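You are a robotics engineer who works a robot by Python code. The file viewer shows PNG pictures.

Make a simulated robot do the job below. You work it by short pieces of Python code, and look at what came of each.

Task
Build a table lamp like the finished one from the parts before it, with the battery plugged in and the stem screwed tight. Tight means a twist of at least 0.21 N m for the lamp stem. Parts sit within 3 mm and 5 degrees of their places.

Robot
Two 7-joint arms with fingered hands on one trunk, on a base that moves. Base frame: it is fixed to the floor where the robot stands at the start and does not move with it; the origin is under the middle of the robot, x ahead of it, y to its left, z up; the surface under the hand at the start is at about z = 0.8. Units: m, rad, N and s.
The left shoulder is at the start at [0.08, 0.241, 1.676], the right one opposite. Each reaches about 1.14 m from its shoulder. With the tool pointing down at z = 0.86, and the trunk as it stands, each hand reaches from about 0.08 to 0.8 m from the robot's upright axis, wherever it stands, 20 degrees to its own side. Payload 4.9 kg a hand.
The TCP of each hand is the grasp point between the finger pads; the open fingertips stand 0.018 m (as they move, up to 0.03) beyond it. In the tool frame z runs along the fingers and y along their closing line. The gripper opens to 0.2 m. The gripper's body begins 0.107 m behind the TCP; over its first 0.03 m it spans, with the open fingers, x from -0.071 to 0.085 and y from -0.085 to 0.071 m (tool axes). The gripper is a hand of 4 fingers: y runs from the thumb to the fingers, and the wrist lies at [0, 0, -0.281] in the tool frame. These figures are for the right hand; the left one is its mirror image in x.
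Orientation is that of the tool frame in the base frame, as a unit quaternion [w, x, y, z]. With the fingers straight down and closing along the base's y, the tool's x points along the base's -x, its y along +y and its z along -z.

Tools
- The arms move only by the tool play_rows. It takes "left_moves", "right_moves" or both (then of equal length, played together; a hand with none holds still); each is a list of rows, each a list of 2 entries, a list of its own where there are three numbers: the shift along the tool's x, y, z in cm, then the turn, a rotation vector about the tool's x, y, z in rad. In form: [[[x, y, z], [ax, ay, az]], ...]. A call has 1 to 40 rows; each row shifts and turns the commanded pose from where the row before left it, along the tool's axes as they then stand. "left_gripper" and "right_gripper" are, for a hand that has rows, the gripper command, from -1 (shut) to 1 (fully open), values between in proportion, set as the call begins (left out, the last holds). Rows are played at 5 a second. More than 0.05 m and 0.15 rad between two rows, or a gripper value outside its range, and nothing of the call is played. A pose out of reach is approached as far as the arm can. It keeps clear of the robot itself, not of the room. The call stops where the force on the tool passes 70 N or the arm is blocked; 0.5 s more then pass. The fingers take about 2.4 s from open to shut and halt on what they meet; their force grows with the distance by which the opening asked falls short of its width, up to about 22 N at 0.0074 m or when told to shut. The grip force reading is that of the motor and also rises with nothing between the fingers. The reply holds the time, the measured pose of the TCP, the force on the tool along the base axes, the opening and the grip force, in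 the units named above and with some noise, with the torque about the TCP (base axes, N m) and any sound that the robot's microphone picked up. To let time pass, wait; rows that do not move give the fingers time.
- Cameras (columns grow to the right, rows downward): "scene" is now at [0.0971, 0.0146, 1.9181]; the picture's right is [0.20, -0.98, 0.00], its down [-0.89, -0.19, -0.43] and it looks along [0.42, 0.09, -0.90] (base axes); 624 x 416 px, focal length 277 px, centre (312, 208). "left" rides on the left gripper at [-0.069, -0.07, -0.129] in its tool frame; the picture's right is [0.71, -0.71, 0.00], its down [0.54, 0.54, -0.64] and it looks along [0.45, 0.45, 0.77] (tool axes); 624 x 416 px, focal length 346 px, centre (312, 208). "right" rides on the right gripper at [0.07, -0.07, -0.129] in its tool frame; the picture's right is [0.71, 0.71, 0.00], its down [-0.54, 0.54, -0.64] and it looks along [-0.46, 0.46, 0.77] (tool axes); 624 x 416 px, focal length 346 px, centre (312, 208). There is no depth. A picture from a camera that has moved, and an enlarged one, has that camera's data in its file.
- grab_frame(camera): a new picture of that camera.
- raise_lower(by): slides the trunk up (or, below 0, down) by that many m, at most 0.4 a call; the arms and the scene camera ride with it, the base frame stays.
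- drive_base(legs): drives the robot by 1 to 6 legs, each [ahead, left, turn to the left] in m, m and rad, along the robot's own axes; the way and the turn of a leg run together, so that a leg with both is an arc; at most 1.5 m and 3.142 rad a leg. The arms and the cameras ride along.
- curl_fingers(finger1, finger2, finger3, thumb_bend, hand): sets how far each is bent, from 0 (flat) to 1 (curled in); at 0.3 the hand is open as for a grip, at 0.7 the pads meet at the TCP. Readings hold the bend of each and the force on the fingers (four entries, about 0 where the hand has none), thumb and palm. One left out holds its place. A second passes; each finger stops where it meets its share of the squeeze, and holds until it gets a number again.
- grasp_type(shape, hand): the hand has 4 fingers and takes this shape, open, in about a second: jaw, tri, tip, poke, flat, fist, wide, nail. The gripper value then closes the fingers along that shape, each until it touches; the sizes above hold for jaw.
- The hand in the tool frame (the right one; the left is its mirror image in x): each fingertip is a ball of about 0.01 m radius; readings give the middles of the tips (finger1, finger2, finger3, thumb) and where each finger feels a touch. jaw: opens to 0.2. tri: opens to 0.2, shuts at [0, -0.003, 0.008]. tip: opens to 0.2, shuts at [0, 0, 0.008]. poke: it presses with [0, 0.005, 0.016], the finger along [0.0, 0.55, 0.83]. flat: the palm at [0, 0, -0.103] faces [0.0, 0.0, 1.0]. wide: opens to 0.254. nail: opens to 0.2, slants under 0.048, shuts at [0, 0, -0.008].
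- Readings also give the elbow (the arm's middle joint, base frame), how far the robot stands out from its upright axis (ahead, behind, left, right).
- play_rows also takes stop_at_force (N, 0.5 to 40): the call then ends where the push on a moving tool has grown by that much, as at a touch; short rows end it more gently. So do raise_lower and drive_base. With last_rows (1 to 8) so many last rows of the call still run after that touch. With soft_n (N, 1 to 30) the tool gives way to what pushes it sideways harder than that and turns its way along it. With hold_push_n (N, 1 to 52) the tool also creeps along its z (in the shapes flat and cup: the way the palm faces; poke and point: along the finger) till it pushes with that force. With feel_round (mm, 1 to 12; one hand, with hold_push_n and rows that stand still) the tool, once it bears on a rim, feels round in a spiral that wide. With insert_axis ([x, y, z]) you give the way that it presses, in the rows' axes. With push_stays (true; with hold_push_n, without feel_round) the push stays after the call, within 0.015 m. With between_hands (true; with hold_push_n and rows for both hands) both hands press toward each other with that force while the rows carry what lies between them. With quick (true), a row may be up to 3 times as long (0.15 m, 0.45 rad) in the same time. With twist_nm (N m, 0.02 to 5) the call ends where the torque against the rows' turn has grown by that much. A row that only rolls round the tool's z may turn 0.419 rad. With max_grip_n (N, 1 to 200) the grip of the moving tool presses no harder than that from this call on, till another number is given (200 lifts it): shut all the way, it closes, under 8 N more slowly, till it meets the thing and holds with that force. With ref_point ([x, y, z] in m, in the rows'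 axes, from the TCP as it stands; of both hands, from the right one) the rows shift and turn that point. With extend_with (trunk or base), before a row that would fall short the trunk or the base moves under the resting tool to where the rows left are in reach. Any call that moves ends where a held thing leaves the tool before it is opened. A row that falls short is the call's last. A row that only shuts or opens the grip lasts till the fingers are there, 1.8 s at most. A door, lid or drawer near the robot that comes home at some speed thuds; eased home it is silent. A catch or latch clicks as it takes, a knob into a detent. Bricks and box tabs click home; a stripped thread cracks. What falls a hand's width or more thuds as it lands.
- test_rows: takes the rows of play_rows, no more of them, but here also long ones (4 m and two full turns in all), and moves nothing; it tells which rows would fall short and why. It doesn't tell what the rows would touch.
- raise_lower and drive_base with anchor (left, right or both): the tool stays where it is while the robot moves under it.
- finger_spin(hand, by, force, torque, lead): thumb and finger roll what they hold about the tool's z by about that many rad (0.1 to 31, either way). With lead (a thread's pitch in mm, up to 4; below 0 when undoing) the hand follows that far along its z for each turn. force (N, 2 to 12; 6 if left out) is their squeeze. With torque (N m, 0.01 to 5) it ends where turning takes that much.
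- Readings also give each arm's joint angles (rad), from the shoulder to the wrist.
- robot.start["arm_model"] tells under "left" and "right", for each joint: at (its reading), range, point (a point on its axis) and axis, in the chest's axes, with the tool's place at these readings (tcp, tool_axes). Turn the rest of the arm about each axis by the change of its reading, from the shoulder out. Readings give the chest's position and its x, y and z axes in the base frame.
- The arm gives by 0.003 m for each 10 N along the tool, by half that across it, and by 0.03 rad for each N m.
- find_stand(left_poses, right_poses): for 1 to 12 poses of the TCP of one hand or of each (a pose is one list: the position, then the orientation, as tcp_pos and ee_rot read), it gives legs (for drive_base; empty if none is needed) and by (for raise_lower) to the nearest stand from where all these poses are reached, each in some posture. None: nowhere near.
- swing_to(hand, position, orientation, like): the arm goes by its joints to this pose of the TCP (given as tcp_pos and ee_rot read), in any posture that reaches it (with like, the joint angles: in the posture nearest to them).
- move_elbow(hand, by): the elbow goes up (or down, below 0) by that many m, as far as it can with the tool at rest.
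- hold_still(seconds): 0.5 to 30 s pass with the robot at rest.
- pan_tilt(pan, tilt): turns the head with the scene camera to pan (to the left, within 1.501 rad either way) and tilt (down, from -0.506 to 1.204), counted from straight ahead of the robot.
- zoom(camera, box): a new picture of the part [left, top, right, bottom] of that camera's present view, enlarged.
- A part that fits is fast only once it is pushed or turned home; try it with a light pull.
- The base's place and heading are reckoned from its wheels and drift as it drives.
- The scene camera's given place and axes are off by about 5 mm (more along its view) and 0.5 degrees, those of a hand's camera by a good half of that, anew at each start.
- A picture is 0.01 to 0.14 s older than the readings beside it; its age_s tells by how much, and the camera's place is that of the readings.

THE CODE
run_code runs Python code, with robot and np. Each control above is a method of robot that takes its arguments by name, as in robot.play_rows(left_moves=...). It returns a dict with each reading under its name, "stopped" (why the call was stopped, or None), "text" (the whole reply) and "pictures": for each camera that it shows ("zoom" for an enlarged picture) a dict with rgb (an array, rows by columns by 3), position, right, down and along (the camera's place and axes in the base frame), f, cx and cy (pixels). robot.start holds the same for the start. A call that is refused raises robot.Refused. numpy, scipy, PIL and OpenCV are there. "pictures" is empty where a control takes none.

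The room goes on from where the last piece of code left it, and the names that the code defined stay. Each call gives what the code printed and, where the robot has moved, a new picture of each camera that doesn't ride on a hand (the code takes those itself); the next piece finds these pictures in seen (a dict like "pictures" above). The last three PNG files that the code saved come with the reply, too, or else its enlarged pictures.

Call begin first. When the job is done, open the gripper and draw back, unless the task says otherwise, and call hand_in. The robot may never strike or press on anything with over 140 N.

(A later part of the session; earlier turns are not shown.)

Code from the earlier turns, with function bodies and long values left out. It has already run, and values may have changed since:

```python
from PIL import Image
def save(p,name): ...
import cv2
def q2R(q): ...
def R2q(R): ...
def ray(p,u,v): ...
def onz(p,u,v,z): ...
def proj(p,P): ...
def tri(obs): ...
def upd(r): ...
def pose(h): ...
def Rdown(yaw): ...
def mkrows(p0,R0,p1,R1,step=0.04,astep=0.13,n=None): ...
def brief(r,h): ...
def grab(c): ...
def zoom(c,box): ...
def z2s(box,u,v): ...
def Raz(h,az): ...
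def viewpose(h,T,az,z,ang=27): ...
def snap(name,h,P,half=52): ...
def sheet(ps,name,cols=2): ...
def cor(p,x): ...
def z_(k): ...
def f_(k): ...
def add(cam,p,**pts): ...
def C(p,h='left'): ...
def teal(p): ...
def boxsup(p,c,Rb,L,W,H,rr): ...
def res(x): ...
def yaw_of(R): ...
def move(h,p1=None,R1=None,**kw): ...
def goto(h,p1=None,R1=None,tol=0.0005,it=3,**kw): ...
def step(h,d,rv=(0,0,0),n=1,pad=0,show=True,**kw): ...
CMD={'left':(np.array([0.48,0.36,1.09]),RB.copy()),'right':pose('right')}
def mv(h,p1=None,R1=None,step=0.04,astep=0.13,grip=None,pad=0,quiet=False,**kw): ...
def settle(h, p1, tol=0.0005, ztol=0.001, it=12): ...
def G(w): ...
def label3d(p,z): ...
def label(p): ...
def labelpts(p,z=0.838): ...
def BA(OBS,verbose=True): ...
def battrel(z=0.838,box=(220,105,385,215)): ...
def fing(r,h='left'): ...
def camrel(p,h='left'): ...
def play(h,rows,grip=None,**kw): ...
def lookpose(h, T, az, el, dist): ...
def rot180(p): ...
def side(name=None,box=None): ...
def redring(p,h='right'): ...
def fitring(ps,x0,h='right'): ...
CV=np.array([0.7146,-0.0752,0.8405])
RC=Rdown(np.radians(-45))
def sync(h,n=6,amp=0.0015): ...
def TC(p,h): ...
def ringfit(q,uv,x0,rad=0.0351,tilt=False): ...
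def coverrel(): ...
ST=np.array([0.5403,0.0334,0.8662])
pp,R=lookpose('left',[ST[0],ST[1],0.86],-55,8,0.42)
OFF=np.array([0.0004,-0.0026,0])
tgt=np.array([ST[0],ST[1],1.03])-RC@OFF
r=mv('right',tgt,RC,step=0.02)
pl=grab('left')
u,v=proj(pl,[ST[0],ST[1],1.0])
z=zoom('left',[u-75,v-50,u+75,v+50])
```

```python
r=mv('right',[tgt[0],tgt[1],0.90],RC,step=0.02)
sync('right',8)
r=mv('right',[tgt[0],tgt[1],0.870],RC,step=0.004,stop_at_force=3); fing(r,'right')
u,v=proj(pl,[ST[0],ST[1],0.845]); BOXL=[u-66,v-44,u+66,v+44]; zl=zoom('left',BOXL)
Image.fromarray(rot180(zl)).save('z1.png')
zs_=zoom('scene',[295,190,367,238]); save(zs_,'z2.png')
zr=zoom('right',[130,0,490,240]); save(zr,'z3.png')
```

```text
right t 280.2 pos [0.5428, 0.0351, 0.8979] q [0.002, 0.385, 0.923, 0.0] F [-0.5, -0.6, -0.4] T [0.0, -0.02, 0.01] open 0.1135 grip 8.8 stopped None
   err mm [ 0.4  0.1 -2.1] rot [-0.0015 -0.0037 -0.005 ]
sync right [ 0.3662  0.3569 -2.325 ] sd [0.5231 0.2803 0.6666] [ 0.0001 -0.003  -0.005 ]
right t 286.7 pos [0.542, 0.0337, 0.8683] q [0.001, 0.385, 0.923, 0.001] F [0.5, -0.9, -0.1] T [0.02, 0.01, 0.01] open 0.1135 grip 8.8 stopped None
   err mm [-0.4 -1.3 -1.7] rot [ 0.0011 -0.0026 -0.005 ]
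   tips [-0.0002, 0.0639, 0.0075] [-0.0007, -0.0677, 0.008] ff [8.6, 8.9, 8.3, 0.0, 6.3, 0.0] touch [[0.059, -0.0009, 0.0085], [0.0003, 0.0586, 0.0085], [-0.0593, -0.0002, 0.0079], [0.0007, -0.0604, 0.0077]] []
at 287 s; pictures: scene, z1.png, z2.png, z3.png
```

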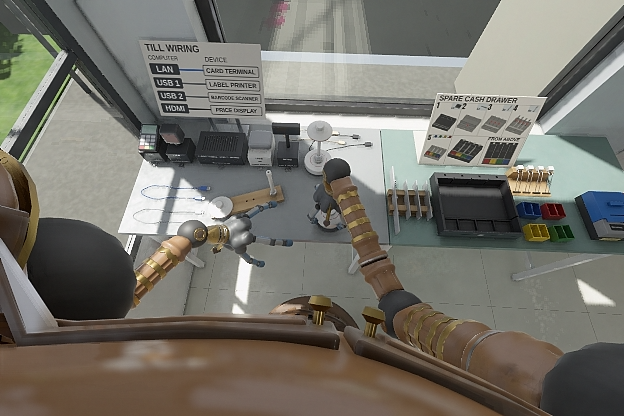

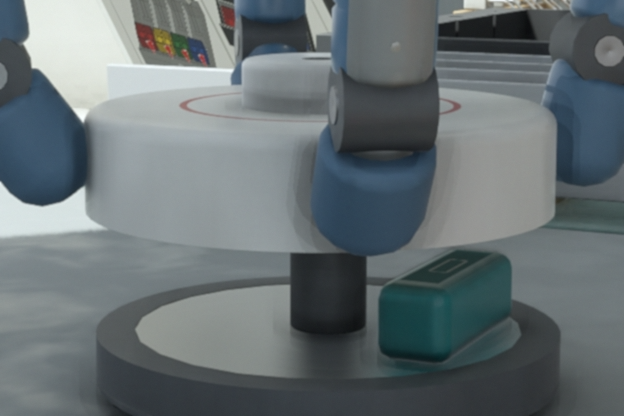

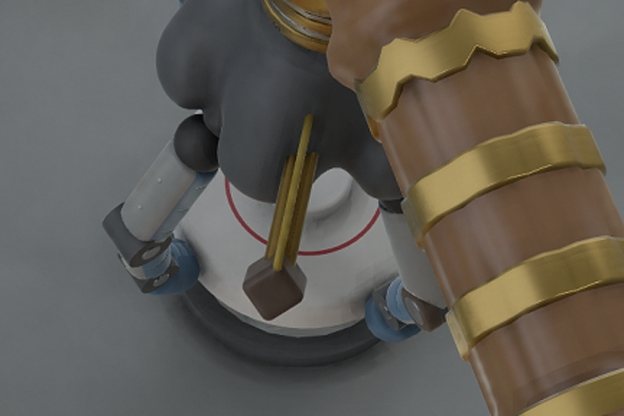

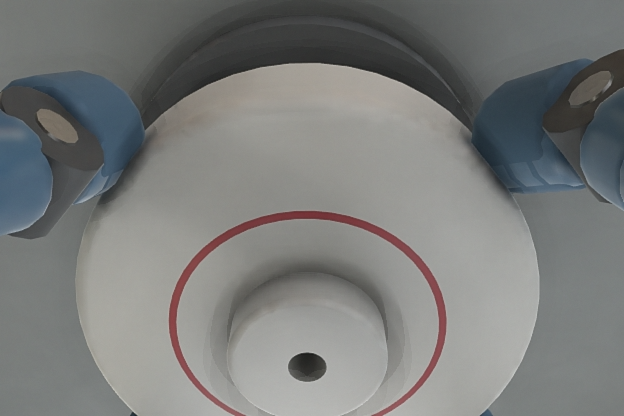

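```python
def circ(c,r,n=120):
    t=np.linspace(0,2*np.pi,n); return np.array(c)+np.c_[r*np.cos(t),r*np.sin(t),0*t]
def overlay(p,q,curves,gain=1.0,sc=2):
    im=cv2.resize(np.clip(p['rgb'].astype(float)*gain,0,255).astype(np.uint8),None,fx=sc,fy=sc,interpolation=cv2.INTER_CUBIC)
    for P,col in curves:
        for u,v in proj(q,P)*sc: cv2.circle(im,(int(round(u)),int(round(v))),1,col,-1)
    return im
ql=C(zl)
def lateral(q,u,v,T):
    # point on the ray nearest to the vertical line through T; offset from T in xy, and z
    o,d=ray(q,u,v); t=((np.array(T[:2])-o[:2])@d[:2])/(d[:2]@d[:2]); P=o+t*d; return (P[:2]-T[:2])*1000,P[2]
print('cover',lateral(ql,624-321,416-190,ST),'base',lateral(ql,624-328.5,416-350,ST),'post',lateral(ql,624-328.5,416-300,ST))
qr=TC(zr,'right'); cz=ringfit(qr,redring(zr),[0,0,0.]); print(cz)
zb=0.869-0.8143
im=overlay(zr,qr,[(circ([cz[0],cz[1],zb],0.0585),(255,0,0)),(circ([cz[0],cz[1],cz[2]+0.029],0.0585),(0,255,0))],gain=2.0)
Image.fromarray(im[:416]).save('a.png')
```

```text
cover (array([1.5072, 1.0651]), np.float64(0.851525576360437)) base (array([-0.5307, -0.3703]), np.float64(0.8092274734228541)) post (array([-0.3859, -0.2695]), np.float64(0.8225746621806719))
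[ 0.0006 -0.0026 -0.006 ]
at 287 s; pictures: a.png
```

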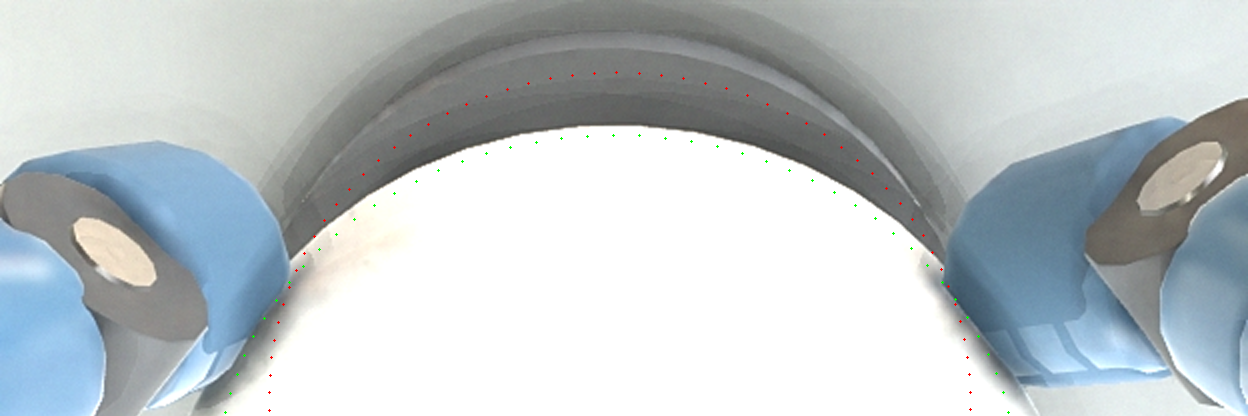

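```python
p=CMD['right'][0]+[-0.0021,-0.0012,0]
r=mv('right',p,pad=2)
zl=zoom('left',BOXL); ims=[rot180(zl)]
r=mv('right',[p[0],p[1],0.834],step=0.0015,stop_at_force=3); fing(r,'right')
zl2=zoom('left',BOXL); ims.append(rot180(zl2)); ims.append(zoom('right',[170,85,450,272]))
sheet(ims,'a.png')
```

```text
right t 287.4 pos [0.54, 0.0325, 0.8694] q [0.002, 0.385, 0.923, 0.0] F [0.0, 0.1, -0.3] T [0.01, -0.03, 0.02] open 0.1135 grip 9.4 stopped None
   err mm [-0.3 -1.3 -0.6] rot [-0.0015 -0.0037 -0.005 ]
right t 292.6 pos [0.5406, 0.0327, 0.838] q [0.002, 0.382, 0.924, -0.001] F [-0.4, 0.3, -0.1] T [-0.01, -0.01, 0.01] open 0.1136 grip 8.7 stopped stopped in row 24 (right hand): the force on the tool changed by as much as was asked; the commanded pose now lies on the row's line, as far along as the tool got
   err mm [ 0.3 -1.1  4. ] rot [-0.0034 -0.0029  0.0014]
   tips [-0.0002, 0.0639, 0.0075] [-0.0007, -0.0677, 0.008] ff [8.9, 9.0, 9.0, 0.0, 6.5, 0.1] touch [[0.0592, -0.0002, 0.0084], [-0.0001, 0.0577, 0.0077], [-0.059, -0.0002, 0.0075], [0.0002, -0.0596, 0.0077]] []
at 293 s; pictures: scene, a.png
```

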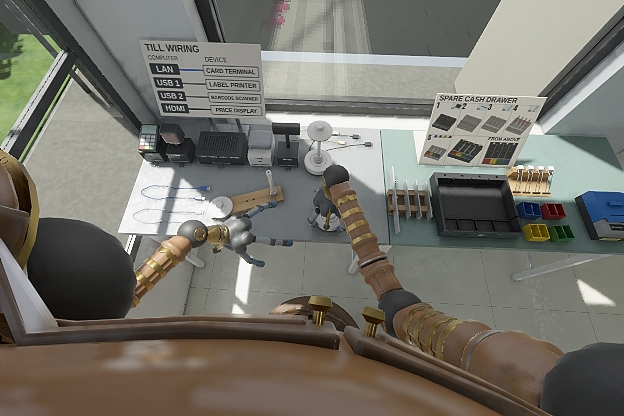

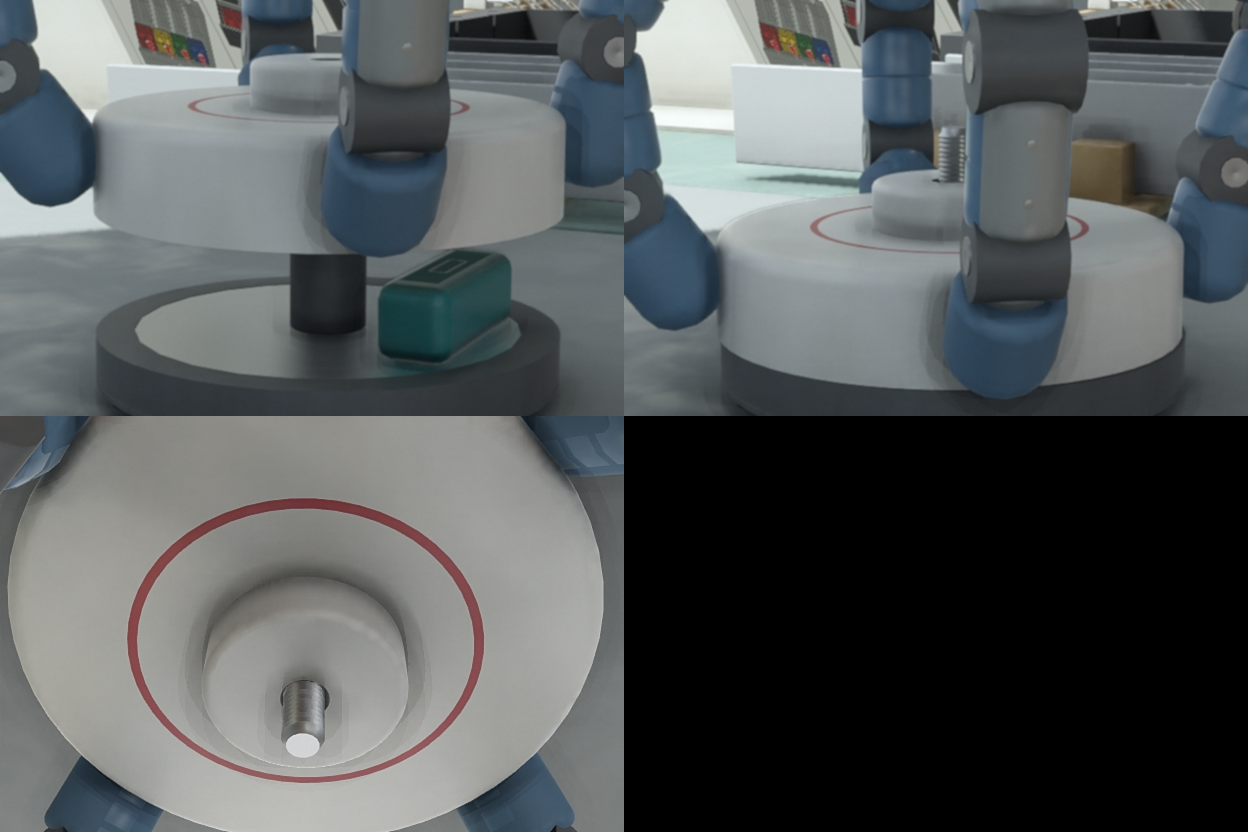

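```python
r=mv('right',grip=G(0.15),pad=5); fing(r,'right')
r=mv('right',[p[0],p[1],0.93],step=0.015)
zs1=zoom('right',[230,40,395,150]); cm1=CMD['right']
r=mv('right',[0.52,-0.12,1.05],grip=1)
zl3=zoom('left',BOXL)
u,v=proj(pl,[ST[0],ST[1],0.858]); zl4=zoom('left',[u-52,v-35,u+52,v+35])
sheet([zs1,rot180(zl3),rot180(zl4),zoom('scene',[210,165,300,225])],'a.png')
```

```text
right t 295.4 pos [0.5405, 0.0328, 0.8381] q [0.0, 0.382, 0.924, -0.001] F [-0.5, 0.0, 0.0] T [-0.04, 0.02, 0.01] open 0.1486 grip 0.1 stopped None
   err mm [ 0.2 -1.   0.1] rot [-0.0018  0.0008  0.0014]
   tips [0.0002, 0.083, 0.0077] [0.0, -0.0851, 0.008] ff [0.1, 0.0, 0.0, 0.0, 0.1, 0.0] touch None []
right t 297.3 pos [0.5409, 0.0322, 0.9275] q [0.001, 0.382, 0.924, -0.001] F [-0.1, 0.3, -1.0] T [0.01, 0.03, 0.01] open 0.1486 grip 0.1 stopped None
   err mm [ 0.6 -1.6 -2.5] rot [-0.0026 -0.0011  0.0014]
right t 303.0 pos [0.5187, -0.1198, 1.0495] q [0.001, 0.382, 0.924, -0.001] F [0.2, -0.1, 0.2] T [-0.02, -0.04, 0.03] open 0.1998 grip 0.1 stopped None
   err mm [-1.3  0.2 -0.5] rot [-0.0026 -0.0011  0.0014]
at 303 s; pictures: scene, a.png
```

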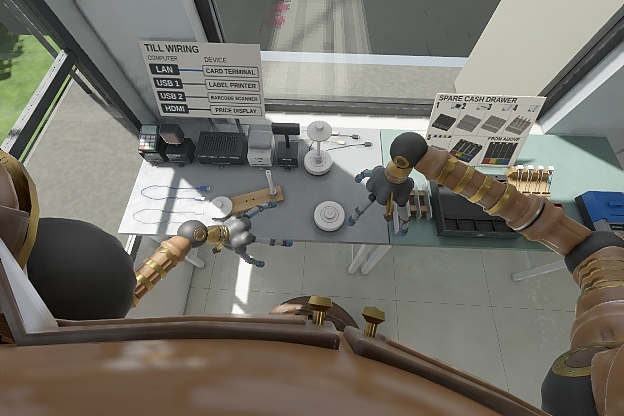

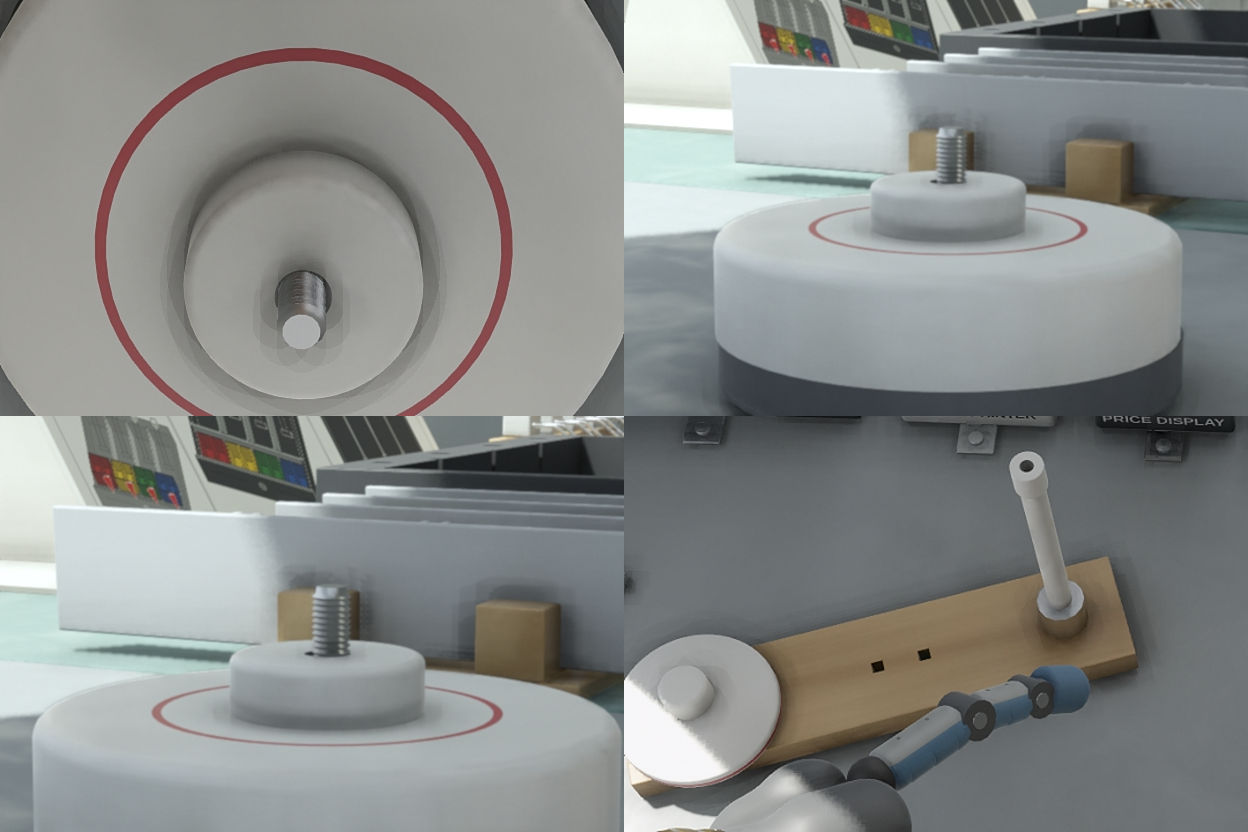

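```python
r=mv('left',[0.39,0.27,1.04],None,step=0.03)
SP=np.array([0.5917,0.2793,0.9887])
RST=Rdown(np.radians(-135))
r=mv('left',[0.48,0.28,1.06],RST); print(r['left_joint angles'],r['left_elbow'])
r=mv('left',[SP[0],SP[1],1.04],RST,grip=G(0.10),step=0.02,pad=3); print(r['left_joint angles'],r['left_fingertips'])
sync('left',8)
r=mv('left',[SP[0],SP[1],1.03],RST,pad=2)
pl2=grab('left'); save(pl2,'l.png'); zst=zoom('left',[210,20,420,160]); save(zst,'z1.png'); zst2=zoom('left',[250,110,370,190]); save(zst2,'z2.png')
```

```text
left t 304.6 pos [0.3878, 0.2699, 1.0412] q [0.276, 0.93, -0.079, 0.231] F [0.2, -0.1, -0.4] T [0.0, 0.0, 0.02] open 0.199 grip 0.1 stopped None
   err mm [-2.2 -0.1  1.2] rot [-0.004   0.0003  0.0041]
left t 307.0 pos [0.4797, 0.2785, 1.0606] q [-0.001, 0.924, 0.382, -0.003] F [-0.2, 0.5, 0.8] T [-0.02, -0.05, 0.01] open 0.199 grip 0.1 stopped None
   err mm [-0.3 -1.5  0.6] rot [-0.0004  0.0063 -0.0014]
[-1.595, -0.496, 1.377, 2.182, 0.546, -2.018, -0.284] [0.1257, 0.4458, 1.199]
left t 308.5 pos [0.5464, 0.2787, 1.0479] q [0.001, 0.924, 0.382, -0.002] F [-0.8, 0.1, 0.2] T [-0.01, -0.03, -0.03] open 0.1224 grip 0.1 stopped None
   err mm [-45.3  -0.6   7.9] rot [-0.0034  0.0029 -0.0014]
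[-1.852, -0.572, 1.562, 2.004, 0.621, -1.923, -0.253] [[-0.065, -0.0001, 0.0076], [-0.0005, 0.0631, 0.0087], [0.0666, 0.0002, 0.0083], [0.0006, -0.0757, 0.0097]]
sync left [-44.6375  -0.525    8.9375] sd [0.6909 0.5673 0.5073] [-0.0033  0.0027 -0.0014]
left t 313.5 pos [0.5463, 0.2788, 1.0491] q [0.001, 0.924, 0.382, -0.002] F [-0.2, -0.5, 0.4] T [0.03, 0.0, -0.02] open 0.0995 grip 0.1 stopped None
   err mm [-45.4  -0.5  19.1] rot [-0.0034  0.0029 -0.0014]
at 314 s; pictures: scene, l.png, z1.png, z2.png
```

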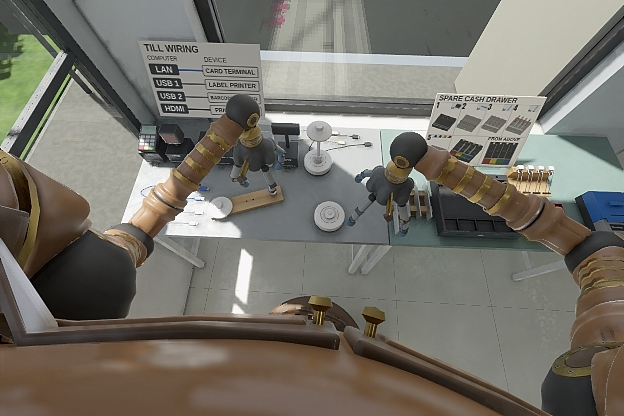

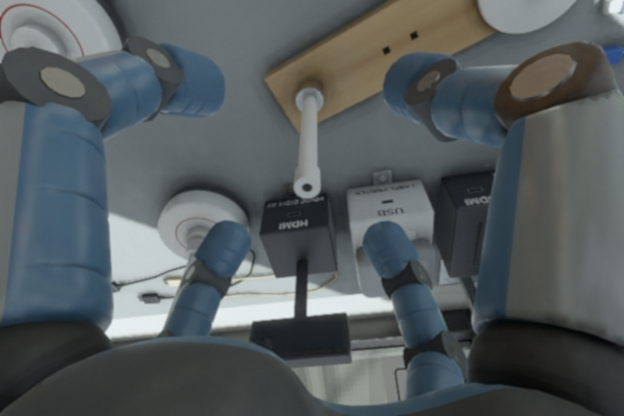

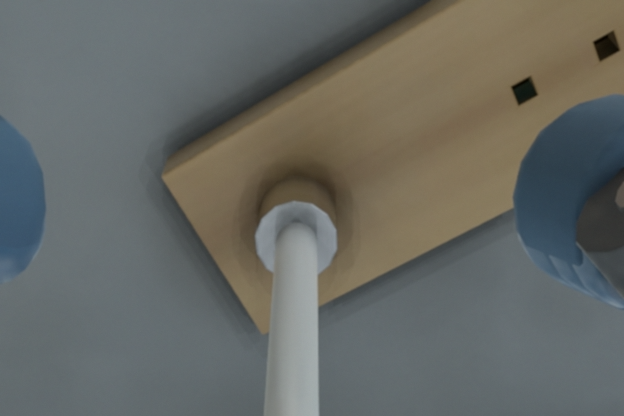

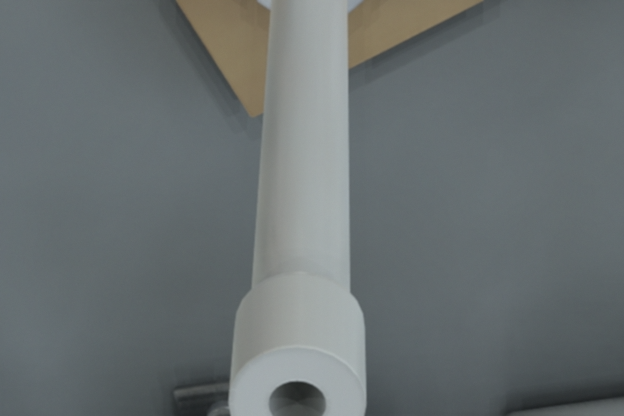

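```python
print(r['text'].split('\n')[-3:])
r=upd(robot.raise_lower(by=0.14)); brief(r,'left'); brief(r,'right'); print(r['chest position'])
CMD['right']=pose('right')
r=upd(robot.swing_to(hand='left',position=[0.56,0.28,1.11],orientation=R2q(RST),like=[0.0,0.05,0.05,1.85,0,-1.9,-0.9])); brief(r,'left'); print(r['left_joint angles'],r['left_elbow'])
CMD['left']=(np.array([0.56,0.28,1.11]),RST.copy())
_play=play
def play(h,rows,grip=None,**kw):
    r=_play(h,rows,grip,**kw)
    ex=[l for l in r['text'].split('\n') if ('short' in l or 'reach' in l or 'heard' in l)]
    if ex: print('  !!',ex)
    if any('short' in l for l in ex) and not r['stopped']:
        r['stopped']='fell short'; CMD[h]=pose(h)
    return r
```

```text
['chest position: [0.0052, 0.0005, 1.5951]', 'chest axes: [[1.0, 0.0, -0.0036], [0.0, 1.0, -0.0003], [0.0036, 0.0003, 1.0]]', 'head pan, tilt: [0.206, 1.126]']
left t 315.8 pos [0.5456, 0.2783, 1.188] q [0.001, 0.924, 0.382, -0.002] F [0.1, -0.3, 1.0] T [0.02, 0.02, 0.02] open 0.0995 grip 0.0 stopped None
right t 315.8 pos [0.5202, -0.1195, 1.1893] q [0.001, 0.382, 0.924, -0.001] F [-0.5, -0.3, 0.2] T [0.0, 0.0, 0.03] open 0.1998 grip 0.1 stopped None
[0.0068, 0.0014, 1.7336]
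left t 323.2 pos [0.5595, 0.2785, 1.1098] q [0.001, 0.925, 0.38, -0.003] F [-0.5, 0.1, -0.1] T [0.0, 0.04, -0.02] open 0.0995 grip 0.0 stopped None
[0.003, 0.077, 0.086, 1.838, -0.003, -1.918, -0.88] [0.1554, 0.2437, 1.2909]
at 323 s; pictures: scene
```

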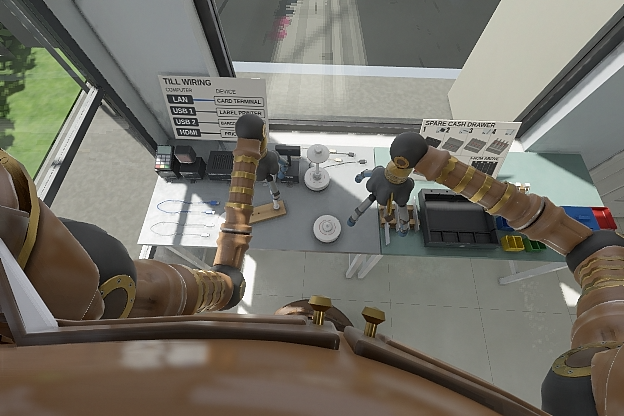

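```python
_play2=play
def play(h,rows,grip=None,**kw):
    r=_play2(h,rows,grip,**kw)
    if not r['stopped'] and np.linalg.norm(pose(h)[0]-CMD[h][0])>0.008:
        print('  !! off by',pose(h)[0]-CMD[h][0]); r['stopped']='off'; CMD[h]=pose(h)
    return r
def WC(p,h,cmd=None):
    # camera in the base frame, from the commanded pose
    P,R=cmd or CMD[h]; q=TC(p,h); q['position']=P+R@q['position']
    for k in('right','down','along'): q[k]=R@q[k]
    return q
r=mv('left',[SP[0],SP[1],1.04],RST,step=0.02)
sync('left',8)
SV=[]
for y in [-135,-45]:
    r=mv('left',[SP[0],SP[1],1.03],Rdown(np.radians(y)),pad=2)
    z=zoom('left',[222,35,402,175-20]); SV.append(WC(z,'left'))
sheet(SV,'a.png'); print(r['left_joint angles'])
```

```text
left t 324.4 pos [0.591, 0.28, 1.0388] q [-0.001, 0.923, 0.384, -0.002] F [-0.2, -0.4, -0.1] T [0.0, -0.02, 0.0] open 0.0995 grip 0.0 stopped None
   err mm [-0.7  0.7 -1.2] rot [0.0003 0.0045 0.0031]
sync left [0.2125 0.975  0.4125] sd [0.5644 0.7496 0.7913] [-0.0021  0.001   0.0031]
left t 329.6 pos [0.5906, 0.2789, 1.0301] q [0.0, 0.925, 0.38, 0.0] F [0.2, -0.4, -0.1] T [-0.01, -0.03, 0.0] open 0.0995 grip 0.0 stopped None
   err mm [-1.1 -0.4  0.1] rot [ 0.      0.     -0.0058]
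left t 332.7 pos [0.5901, 0.2786, 1.0301] q [-0.001, 0.383, 0.924, 0.001] F [0.7, 0.5, 0.4] T [-0.02, -0.01, 0.01] open 0.0995 grip 0.0 stopped None
   err mm [-1.6 -0.7  0.1] rot [ 0.0026  0.0011 -0.0005]
[-0.087, 0.12, 0.178, 1.592, -0.026, -1.709, 0.693]
at 333 s; pictures: scene, a.png
```

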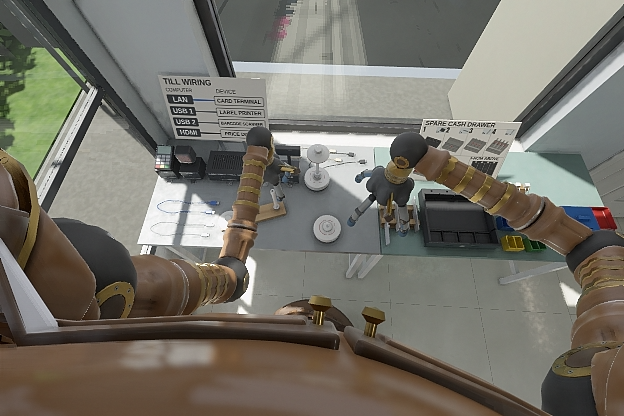

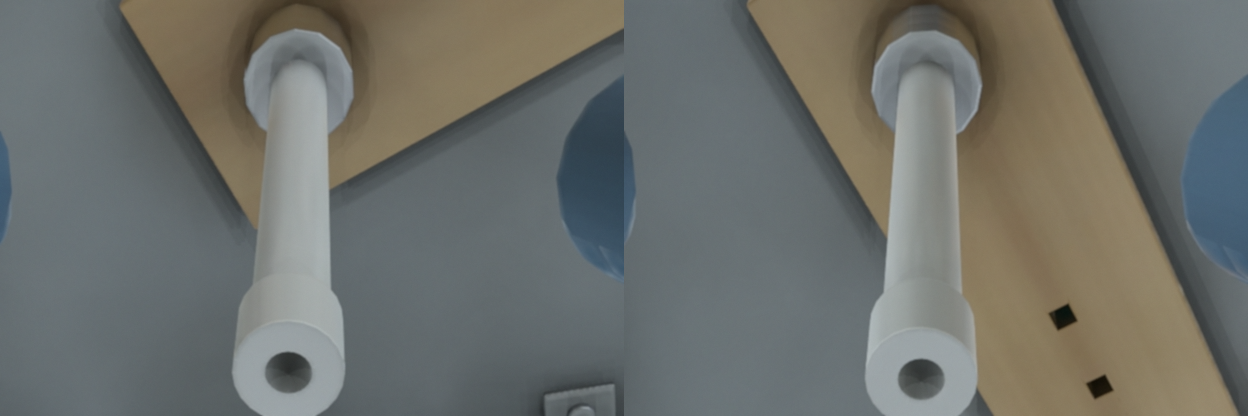

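```python
top,e=tri([(SV[0],289.5,372.5),(SV[1],297.5,379.5)]); print(top,e)
nut,e=tri([(SV[0],299.5,85),(SV[1],303.5,84)]); print(nut,e)
for q,(u,v),w in [(SV[0],(289,372),111),(SV[0],(299,85),110),(SV[0],(289,372),46)]:
    P=top if v>200 else nut; print('dia',w/q['f']*((P-q['position'])@q['along']))
r=mv('left',[top[0],top[1],1.03],RST,grip=G(0.045),pad=3)
r=mv('left',[top[0],top[1],top[2]-0.001],RST,step=0.005,stop_at_force=2); fing(r)
z=zoom('left',[200,40,425,190+40]); save(z,'z1.png'); save(grab('left'),'l.png')
```

```text
[0.5911 0.2786 0.9876] [0.0008, 0.0008]
[0.5916 0.2783 0.837 ] [0.0004, 0.0004]
dia 0.01802165575318402
dia 0.028452922246053277
dia 0.0074684339157339175
left t 336.0 pos [0.5904, 0.278, 1.0296] q [0.0, 0.924, 0.381, -0.001] F [0.0, -0.1, 0.2] T [0.01, -0.02, -0.02] open 0.0441 grip 0.0 stopped None
   err mm [-0.7 -0.6 -0.4] rot [-0.0008  0.0018 -0.0032]
left t 338.2 pos [0.5909, 0.2769, 0.9861] q [0.0, 0.924, 0.382, -0.001] F [0.0, -0.7, 0.0] T [0.02, 0.02, -0.02] open 0.0441 grip 0.1 stopped None
   err mm [-0.2 -1.7 -0.5] rot [-0.0008  0.0018 -0.0014]
   tips [-0.0008, 0.0326, 0.0081] [0.0, -0.0315, 0.008] ff [0.0, 0.1, 0.0, 0.1, 0.0, 0.0] touch None []
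at 338 s; pictures: scene, z1.png, l.png
```

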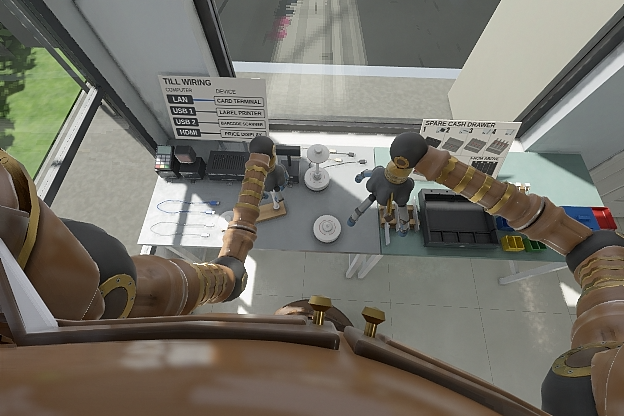

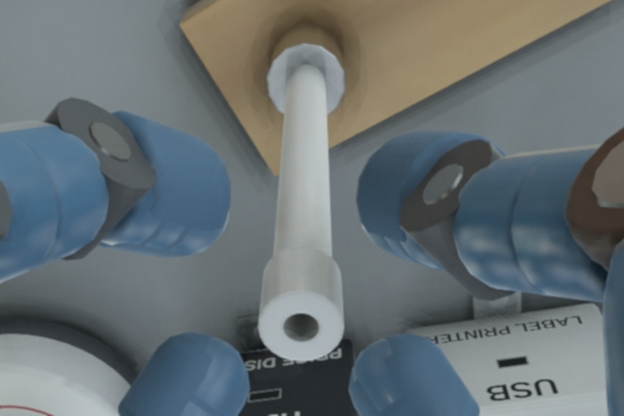

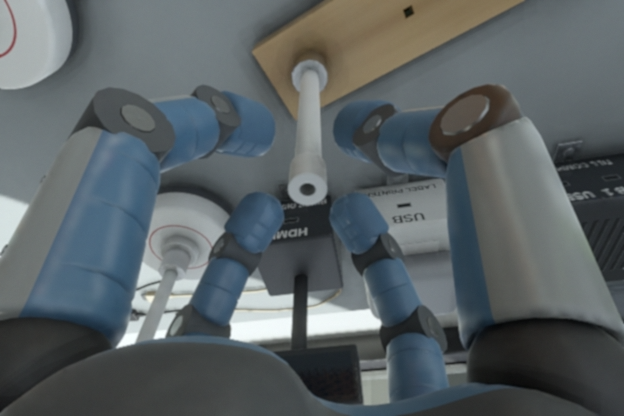

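```python
q=SV[0]; near=top[:2]+np.array([-0.009,0])
print('collar near edge z: top',lateral(q,290,321,near)[1],'bottom',lateral(q,292,275,near)[1])
r=mv('left',grip=G(0.012),pad=8,max_grip_n=9); print(r['left_fingertips']); fing(r)
BOXST=[200,40,425,230]
zg=zoom('left',BOXST); save(zg,'z1.png')
```

```text
collar near edge z: top 0.9860835629073621 bottom 0.9693789319055106
left t 341.0 pos [0.5902, 0.2771, 0.9857] q [0.0, 0.924, 0.382, -0.001] F [-0.5, -0.2, 1.5] T [-0.04, 0.02, 0.01] open 0.0164 grip 8.9 stopped None
   err mm [-0.9 -1.5 -0.9] rot [-0.0008  0.0018 -0.0014]
[[-0.0168, -0.0006, 0.0072], [-0.0005, 0.0161, 0.0065], [0.0163, 0.0, 0.007], [-0.0002, -0.0157, 0.0065]]
   tips [-0.0005, 0.0161, 0.0065] [-0.0002, -0.0157, 0.0065] ff [6.3, 7.2, 6.7, 0.0, 7.2, 0.1] touch [[-0.0097, 0.0015, 0.0068], [-0.0006, 0.0094, 0.0062], [0.008, 0.0, 0.0066], [-0.0002, -0.0085, 0.0077]] []
at 341 s; pictures: scene, z1.png
```

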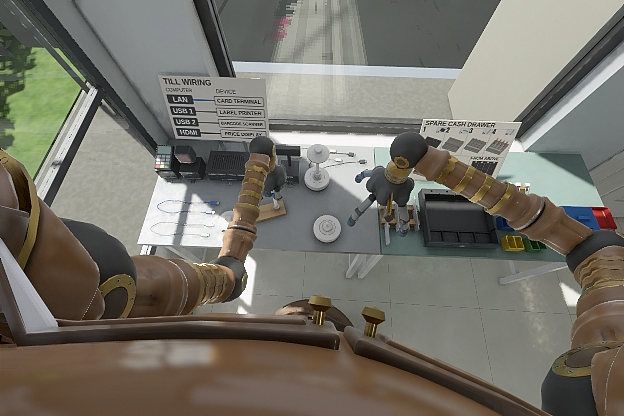

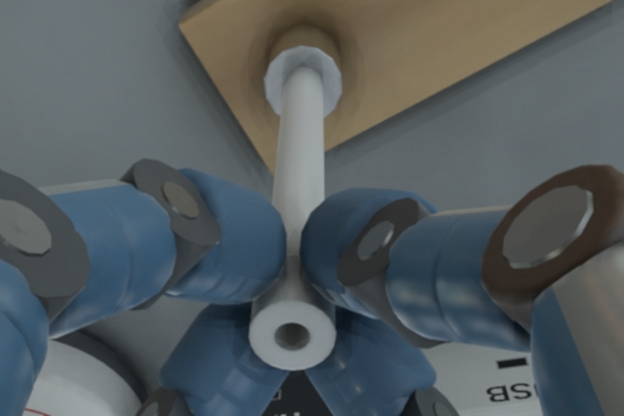

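```python
p=CMD['left'][0].copy(); GRZ=p[2]
r=mv('left',p+[0,0,0.03],step=0.003,stop_at_force=5); fing(r)
zg2=zoom('left',BOXST)
if not r['stopped']:
    r=mv('left',p+[0,0,0.085],step=0.01); fing(r)
zg3=zoom('left',BOXST); sheet([zg2,zg3,zoom('scene',[235,180,307,228])],'a.png')
```

```text
left t 343.6 pos [0.5904, 0.2775, 1.0156] q [-0.001, 0.924, 0.382, 0.0] F [0.0, -0.3, -0.5] T [0.05, -0.01, -0.02] open 0.0165 grip 8.7 stopped None
   err mm [-0.7 -1.1 -1. ] rot [ 0.0018  0.0008 -0.0014]
   tips [-0.0005, 0.0161, 0.0065] [-0.0002, -0.0157, 0.0065] ff [6.1, 7.5, 6.1, 0.0, 8.4, 0.0] touch [[-0.009, -0.0002, 0.0068], [0.0003, 0.0077, 0.0062], [0.0083, -0.0017, 0.0072], [0.0003, -0.0089, 0.0075]] []
left t 345.3 pos [0.592, 0.2768, 1.0713] q [-0.001, 0.924, 0.382, 0.0] F [-0.1, 0.1, -0.4] T [-0.01, 0.01, 0.01] open 0.0166 grip 8.4 stopped None
   err mm [ 0.9 -1.8 -0.3] rot [ 0.0018  0.0008 -0.0014]
   tips [-0.0005, 0.0161, 0.0065] [-0.0002, -0.0157, 0.0065] ff [5.9, 7.2, 6.5, 0.0, 8.5, 0.0] touch [[-0.0099, 0.0008, 0.0075], [0.0, 0.0087, 0.0076], [0.008, -0.0015, 0.0071], [0.0, -0.0086, 0.0066]] []
at 345 s; pictures: scene, a.png
```

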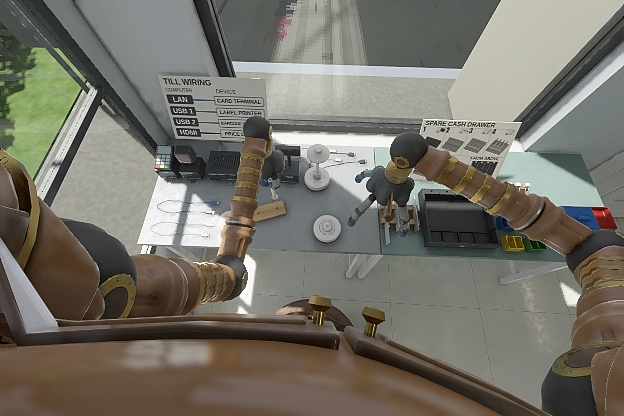

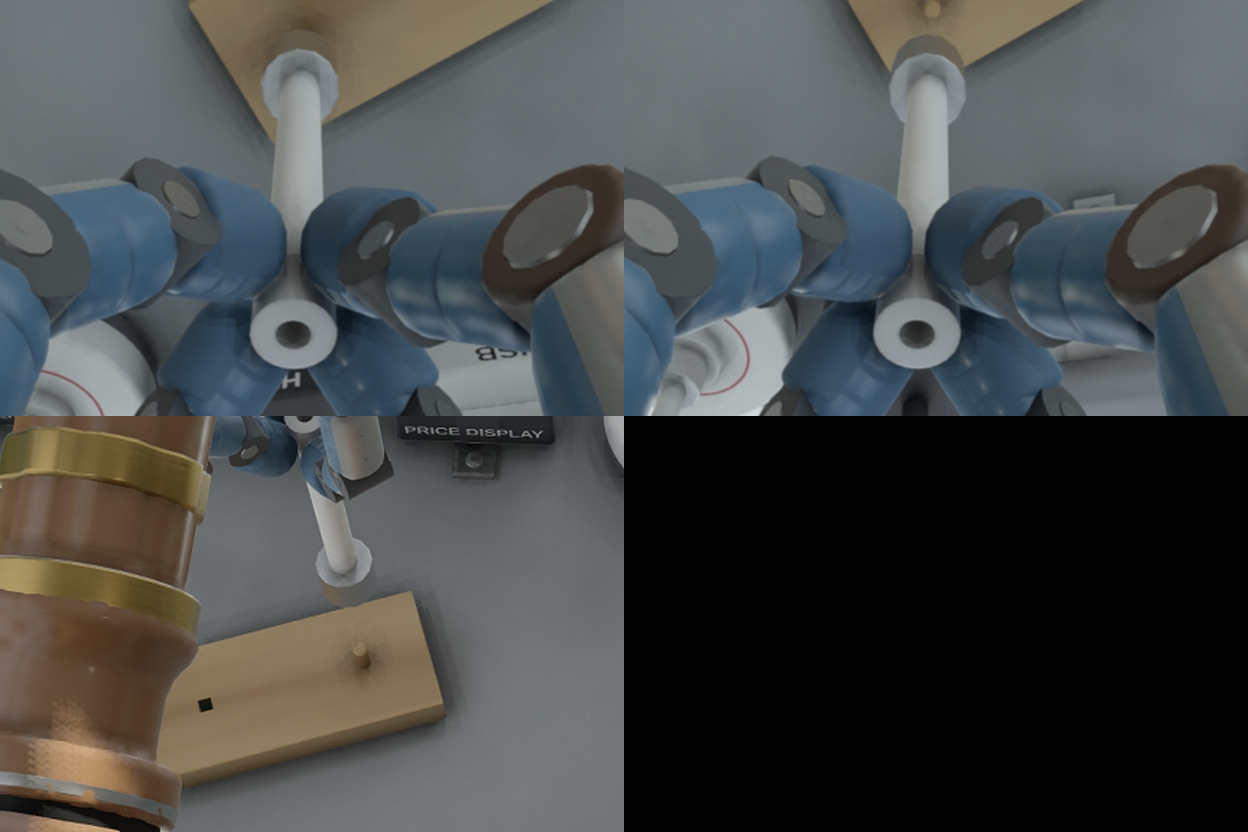

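```python
ppR,RR=lookpose('right',[ST[0],ST[1],0.885],62,8,0.42); print(ppR)
r=mv('right',[0.43,-0.24,1.10],None)
print(robot.test_rows(right_moves=mkrows(*CMD['right'],np.array([0.42,-0.22,1.03]),RR)+mkrows(np.array([0.42,-0.22,1.03]),RR,ppR,RR))['text'])
r=mv('right',[0.42,-0.22,1.03],RR)
r=mv('right',ppR,RR,step=0.015,stop_at_force=5); print(r['right_joint angles'],r['right_elbow'])
RS0=Rdown(np.radians(25))
r=mv('left',[0.55,0.15,1.075],Rdown(np.radians(-55)),step=0.02,astep=0.1); fing(r)
r=mv('left',[ST[0],ST[1],1.075],RS0,step=0.02,astep=0.1); fing(r); print(r['left_joint angles'])
pr=grab('right'); Image.fromarray(rot180(pr)).save('r.png'); save(zoom('left',BOXST),'z1.png')
```

```text
[ 0.42   -0.1928  0.9136]
right t 347.4 pos [0.4292, -0.2409, 1.1009] q [0.001, 0.382, 0.924, -0.001] F [-0.6, -0.6, 0.5] T [0.0, 0.0, 0.01] open 0.1998 grip 0.1 stopped None
   err mm [-0.8 -0.9  0.9] rot [0. 0. 0.]
every row is in reach
right fingertips at the last pose, as now bent (base frame): [[0.326, -0.203, 0.856], [0.38, -0.101, 0.96], [0.518, -0.173, 0.959], [0.464, -0.276, 0.856]]
right t 350.0 pos [0.4208, -0.2213, 1.0311] q [0.212, -0.138, 0.923, 0.289] F [0.0, 1.3, 0.4] T [-0.02, 0.0, -0.01] open 0.1998 grip 0.1 stopped None
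   err mm [ 0.8 -1.3  1.1] rot [0.0016 0.0023 0.0012]
right t 355.3 pos [0.4194, -0.1927, 0.9134] q [0.212, -0.138, 0.923, 0.289] F [0.6, -1.7, 0.0] T [0.01, -0.01, 0.0] open 0.1998 grip 0.0 stopped None
   err mm [-0.6  0.1 -0.2] rot [0.0016 0.0023 0.0012]
[1.557, 0.85, -2.566, 1.559, 1.414, -0.251, -1.838] [0.1087, -0.555, 1.4136]
left t 358.7 pos [0.5505, 0.1475, 1.0741] q [0.0, 0.465, 0.885, -0.001] F [-0.6, -0.3, -0.4] T [0.01, -0.01, 0.02] open 0.0157 grip 9.5 stopped None
   err mm [ 0.5 -2.5 -0.9] rot [-0.0018  0.0009 -0.0076]
   tips [0.0012, 0.0156, 0.0065] [0.0006, -0.0152, 0.0071] ff [4.9, 8.2, 5.9, 0.0, 8.9, 0.0] touch [[-0.0097, 0.001, 0.0072], [-0.0003, 0.0095, 0.0076], [0.0077, 0.0001, 0.0084], [0.0, -0.008, 0.0069]] []
left t 362.4 pos [0.5372, 0.032, 1.0733] q [0.001, -0.213, 0.977, 0.002] F [0.6, 1.1, 0.2] T [0.04, -0.01, 0.01] open 0.0172 grip 9.1 stopped None
   err mm [-3.1 -1.4 -1.7] rot [ 0.0043 -0.0011 -0.007 ]
   tips [0.0012, 0.0156, 0.0065] [-0.0004, -0.0149, 0.0059] ff [5.4, 8.3, 6.7, 0.1, 8.4, 0.0] touch [[-0.0099, 0.0013, 0.0074], [0.0003, 0.0086, 0.0071], [0.008, -0.0002, 0.007], [0.0003, -0.0082, 0.0072]] []
[-0.391, 0.11, -0.04, 1.71, 0.002, -1.819, 2.429]
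at 362 s; pictures: scene, r.png, z1.png
```

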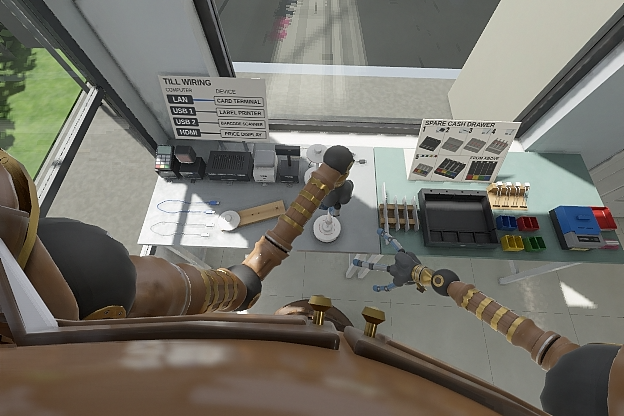

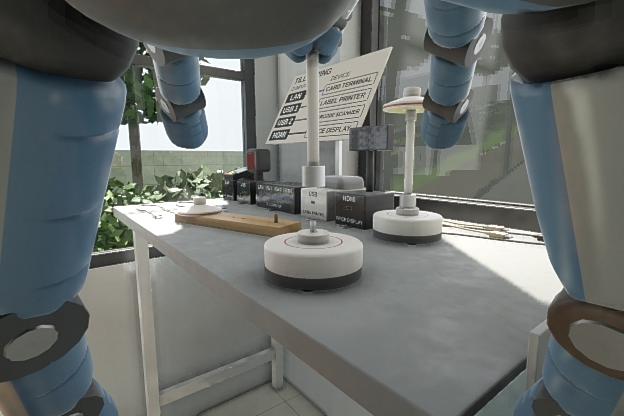

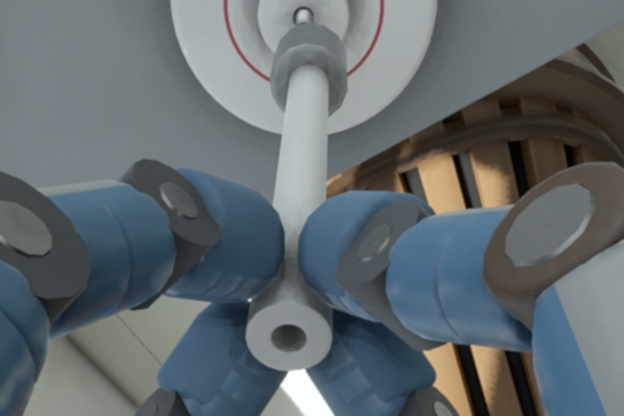

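```python
sync('left',6)
r=mv('left',[ST[0],ST[1],1.041],RS0,step=0.005,stop_at_force=2); fing(r)
u,v=proj(pr,[ST[0],ST[1],0.872]); BOXN=[u-52,v-35,u+52,v+35]
u,v=proj(pr,[ST[0],ST[1],0.935]); BOXT=[u-150,v-100,u+150,v+100]
zn=zoom('right',BOXN); zt=zoom('right',BOXT); zl=zoom('left',[222,10,402,130]); zl2=zoom('left',BOXST)
sheet([rot180(zn),rot180(zt),zl,zl2],'a.png')
```

```text
sync left [-1.1833 -0.6667 -0.95  ] sd [0.3387 0.6992 0.4193] [ 0.0024  0.0016 -0.0109]
left t 368.0 pos [0.5409, 0.0328, 1.0409] q [0.003, -0.219, 0.976, -0.001] F [0.3, 0.4, 0.2] T [0.02, 0.04, -0.04] open 0.0157 grip 8.9 stopped None
   err mm [ 0.6 -0.6 -0.1] rot [-0.0007 -0.0063  0.0051]
   tips [0.0003, 0.0162, 0.0082] [-0.0004, -0.015, 0.0069] ff [6.0, 8.5, 6.1, 0.0, 8.4, 0.0] touch [[-0.0101, 0.0008, 0.0074], [0.0, 0.0093, 0.0073], [0.008, -0.001, 0.0065], [0.0003, -0.0081, 0.0068]] []
at 368 s; pictures: scene, a.png
```

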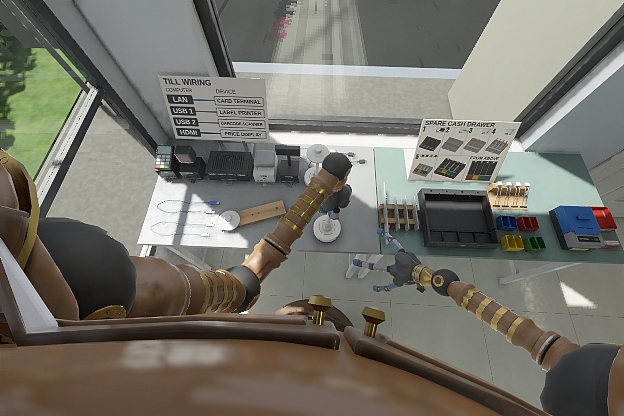

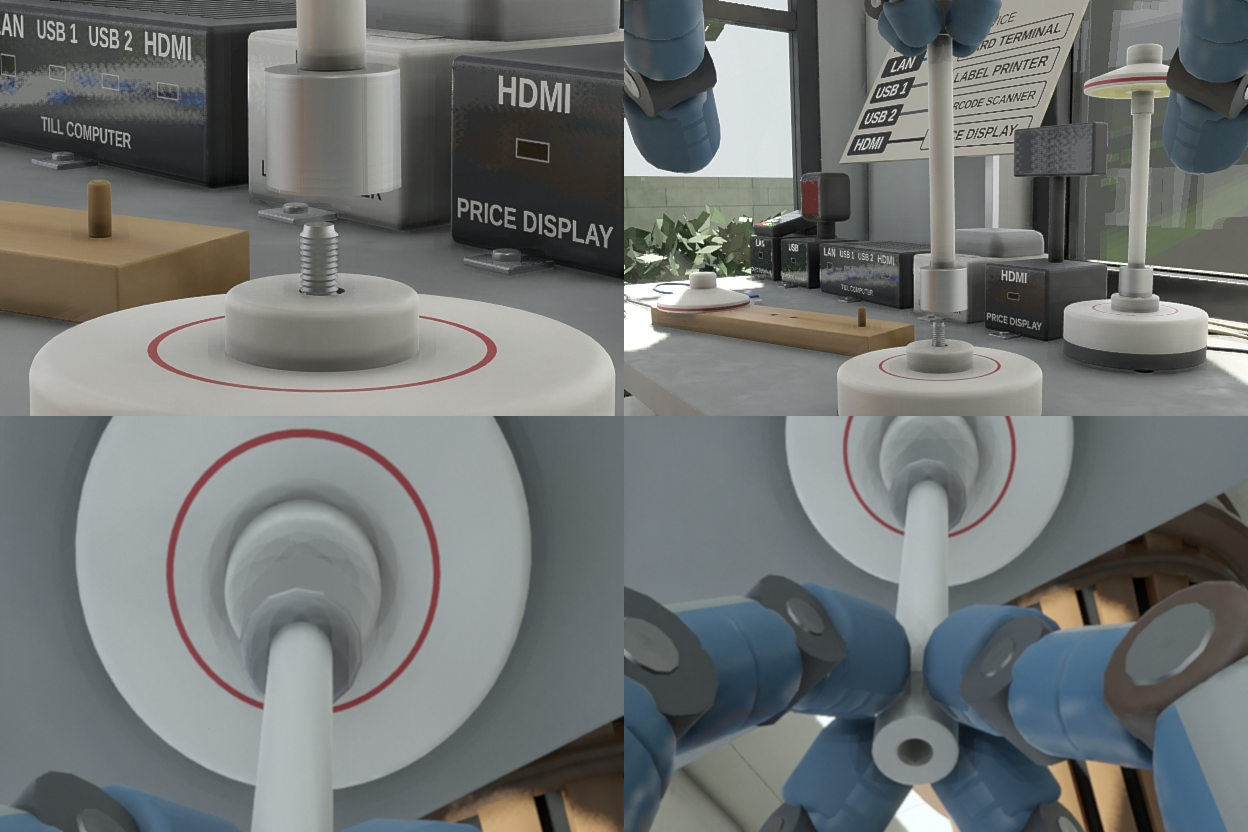

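```python
qt=C(zt,'right'); qn=C(zn,'right')
def lat1(q,u,v,T=ST,flip=True):
    if flip: u,v=624-u,416-v
    e,z=lateral(q,u,v,T); rr=-np.array(q['right'][:2]); rr/=np.linalg.norm(rr)
    return round(float(e@rr),2),round(float(z),4)
def edges(p,v,u0,u1,flip=True,k=3):
    im=(rot180(p) if flip else p['rgb']).astype(float).mean(2)[v-k:v+k+1].mean(0); return im[u0:u1]
Image.fromarray(rot180(zt)).crop((257,0,377,360)).resize((360,1080),Image.LANCZOS).save('a.png')
print('nut',lat1(qn,333.5,130),'stud',lat1(qn,319.5,260),'nutbottom',lat1(qn,333.5,190),'studtop',lat1(qn,319.5,225))
for u,v in [(317,60),(319,260),(314,330)]: print(lat1(qt,u,v))
print('ref lamp',[lat1(qt,u-624,v,T=[0.7905,0.1332]) for u,v in [(1143,48),(1141,130),(1135,260),(1134,300)]])
ql=TC(zl2,'left')
print('top in tool',onz(ql,290,335,-0.001)*1000,'nut in tool',onz(ql,304,78,0.144)*1000)
```

```text
nut (2.86, 0.8892) stud (0.05, 0.8621) nutbottom (2.9, 0.8768) studtop (0.03, 0.8694)
(0.99, 1.0187)
(2.41, 0.9063)
(-0.43, 0.8648)
ref lamp [(-3.56, 1.0655), (-2.57, 0.9985), (-3.22, 0.888), (-2.74, 0.8529)]
top in tool [-0.5316  2.0964 -1.    ] nut in tool [ -2.4928  -1.9575 144.    ]
at 368 s; pictures: a.png
```

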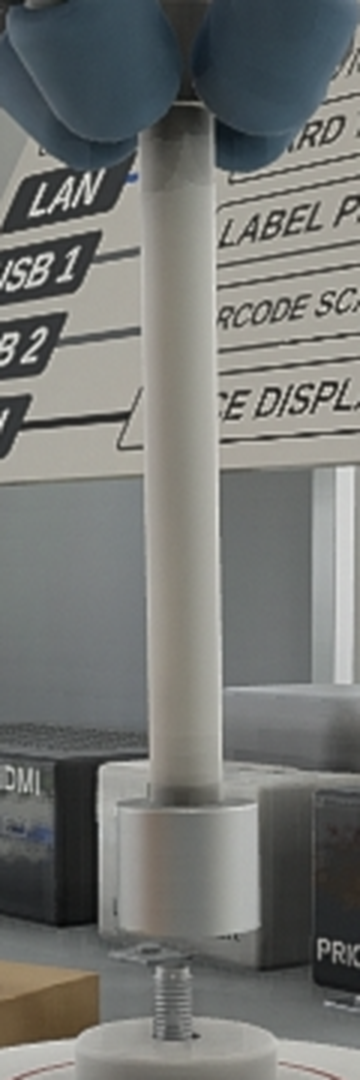

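```python
p=CMD['left'][0]+[-0.0029,0.0005,0]
r=mv('left',p,step=0.001,pad=3)
zn=zoom('right',BOXN); zl=zoom('left',[222,10,402,130]); ims=[rot180(zn),zl]
r=mv('left',p-[0,0,0.004],step=0.001,pad=2,stop_at_force=2)
zn=zoom('right',BOXN); zl=zoom('left',[222,10,402,130]); ims+=[rot180(zn),zl]
sheet(ims,'a.png')
```

```text
left t 369.4 pos [0.5381, 0.034, 1.0398] q [0.003, -0.219, 0.976, -0.001] F [0.2, 0.3, -0.4] T [0.02, 0.05, -0.01] open 0.0157 grip 9.3 stopped None
   err mm [ 0.7  0.1 -1.2] rot [-0.0007 -0.0063  0.0051]
left t 371.0 pos [0.5381, 0.0339, 1.0361] q [0.003, -0.219, 0.976, -0.001] F [0.2, -0.5, -0.7] T [0.0, 0.04, 0.01] open 0.0157 grip 9.0 stopped None
   err mm [ 0.7  0.  -0.9] rot [-0.0007 -0.0063  0.0051]
at 371 s; pictures: scene, a.png
```

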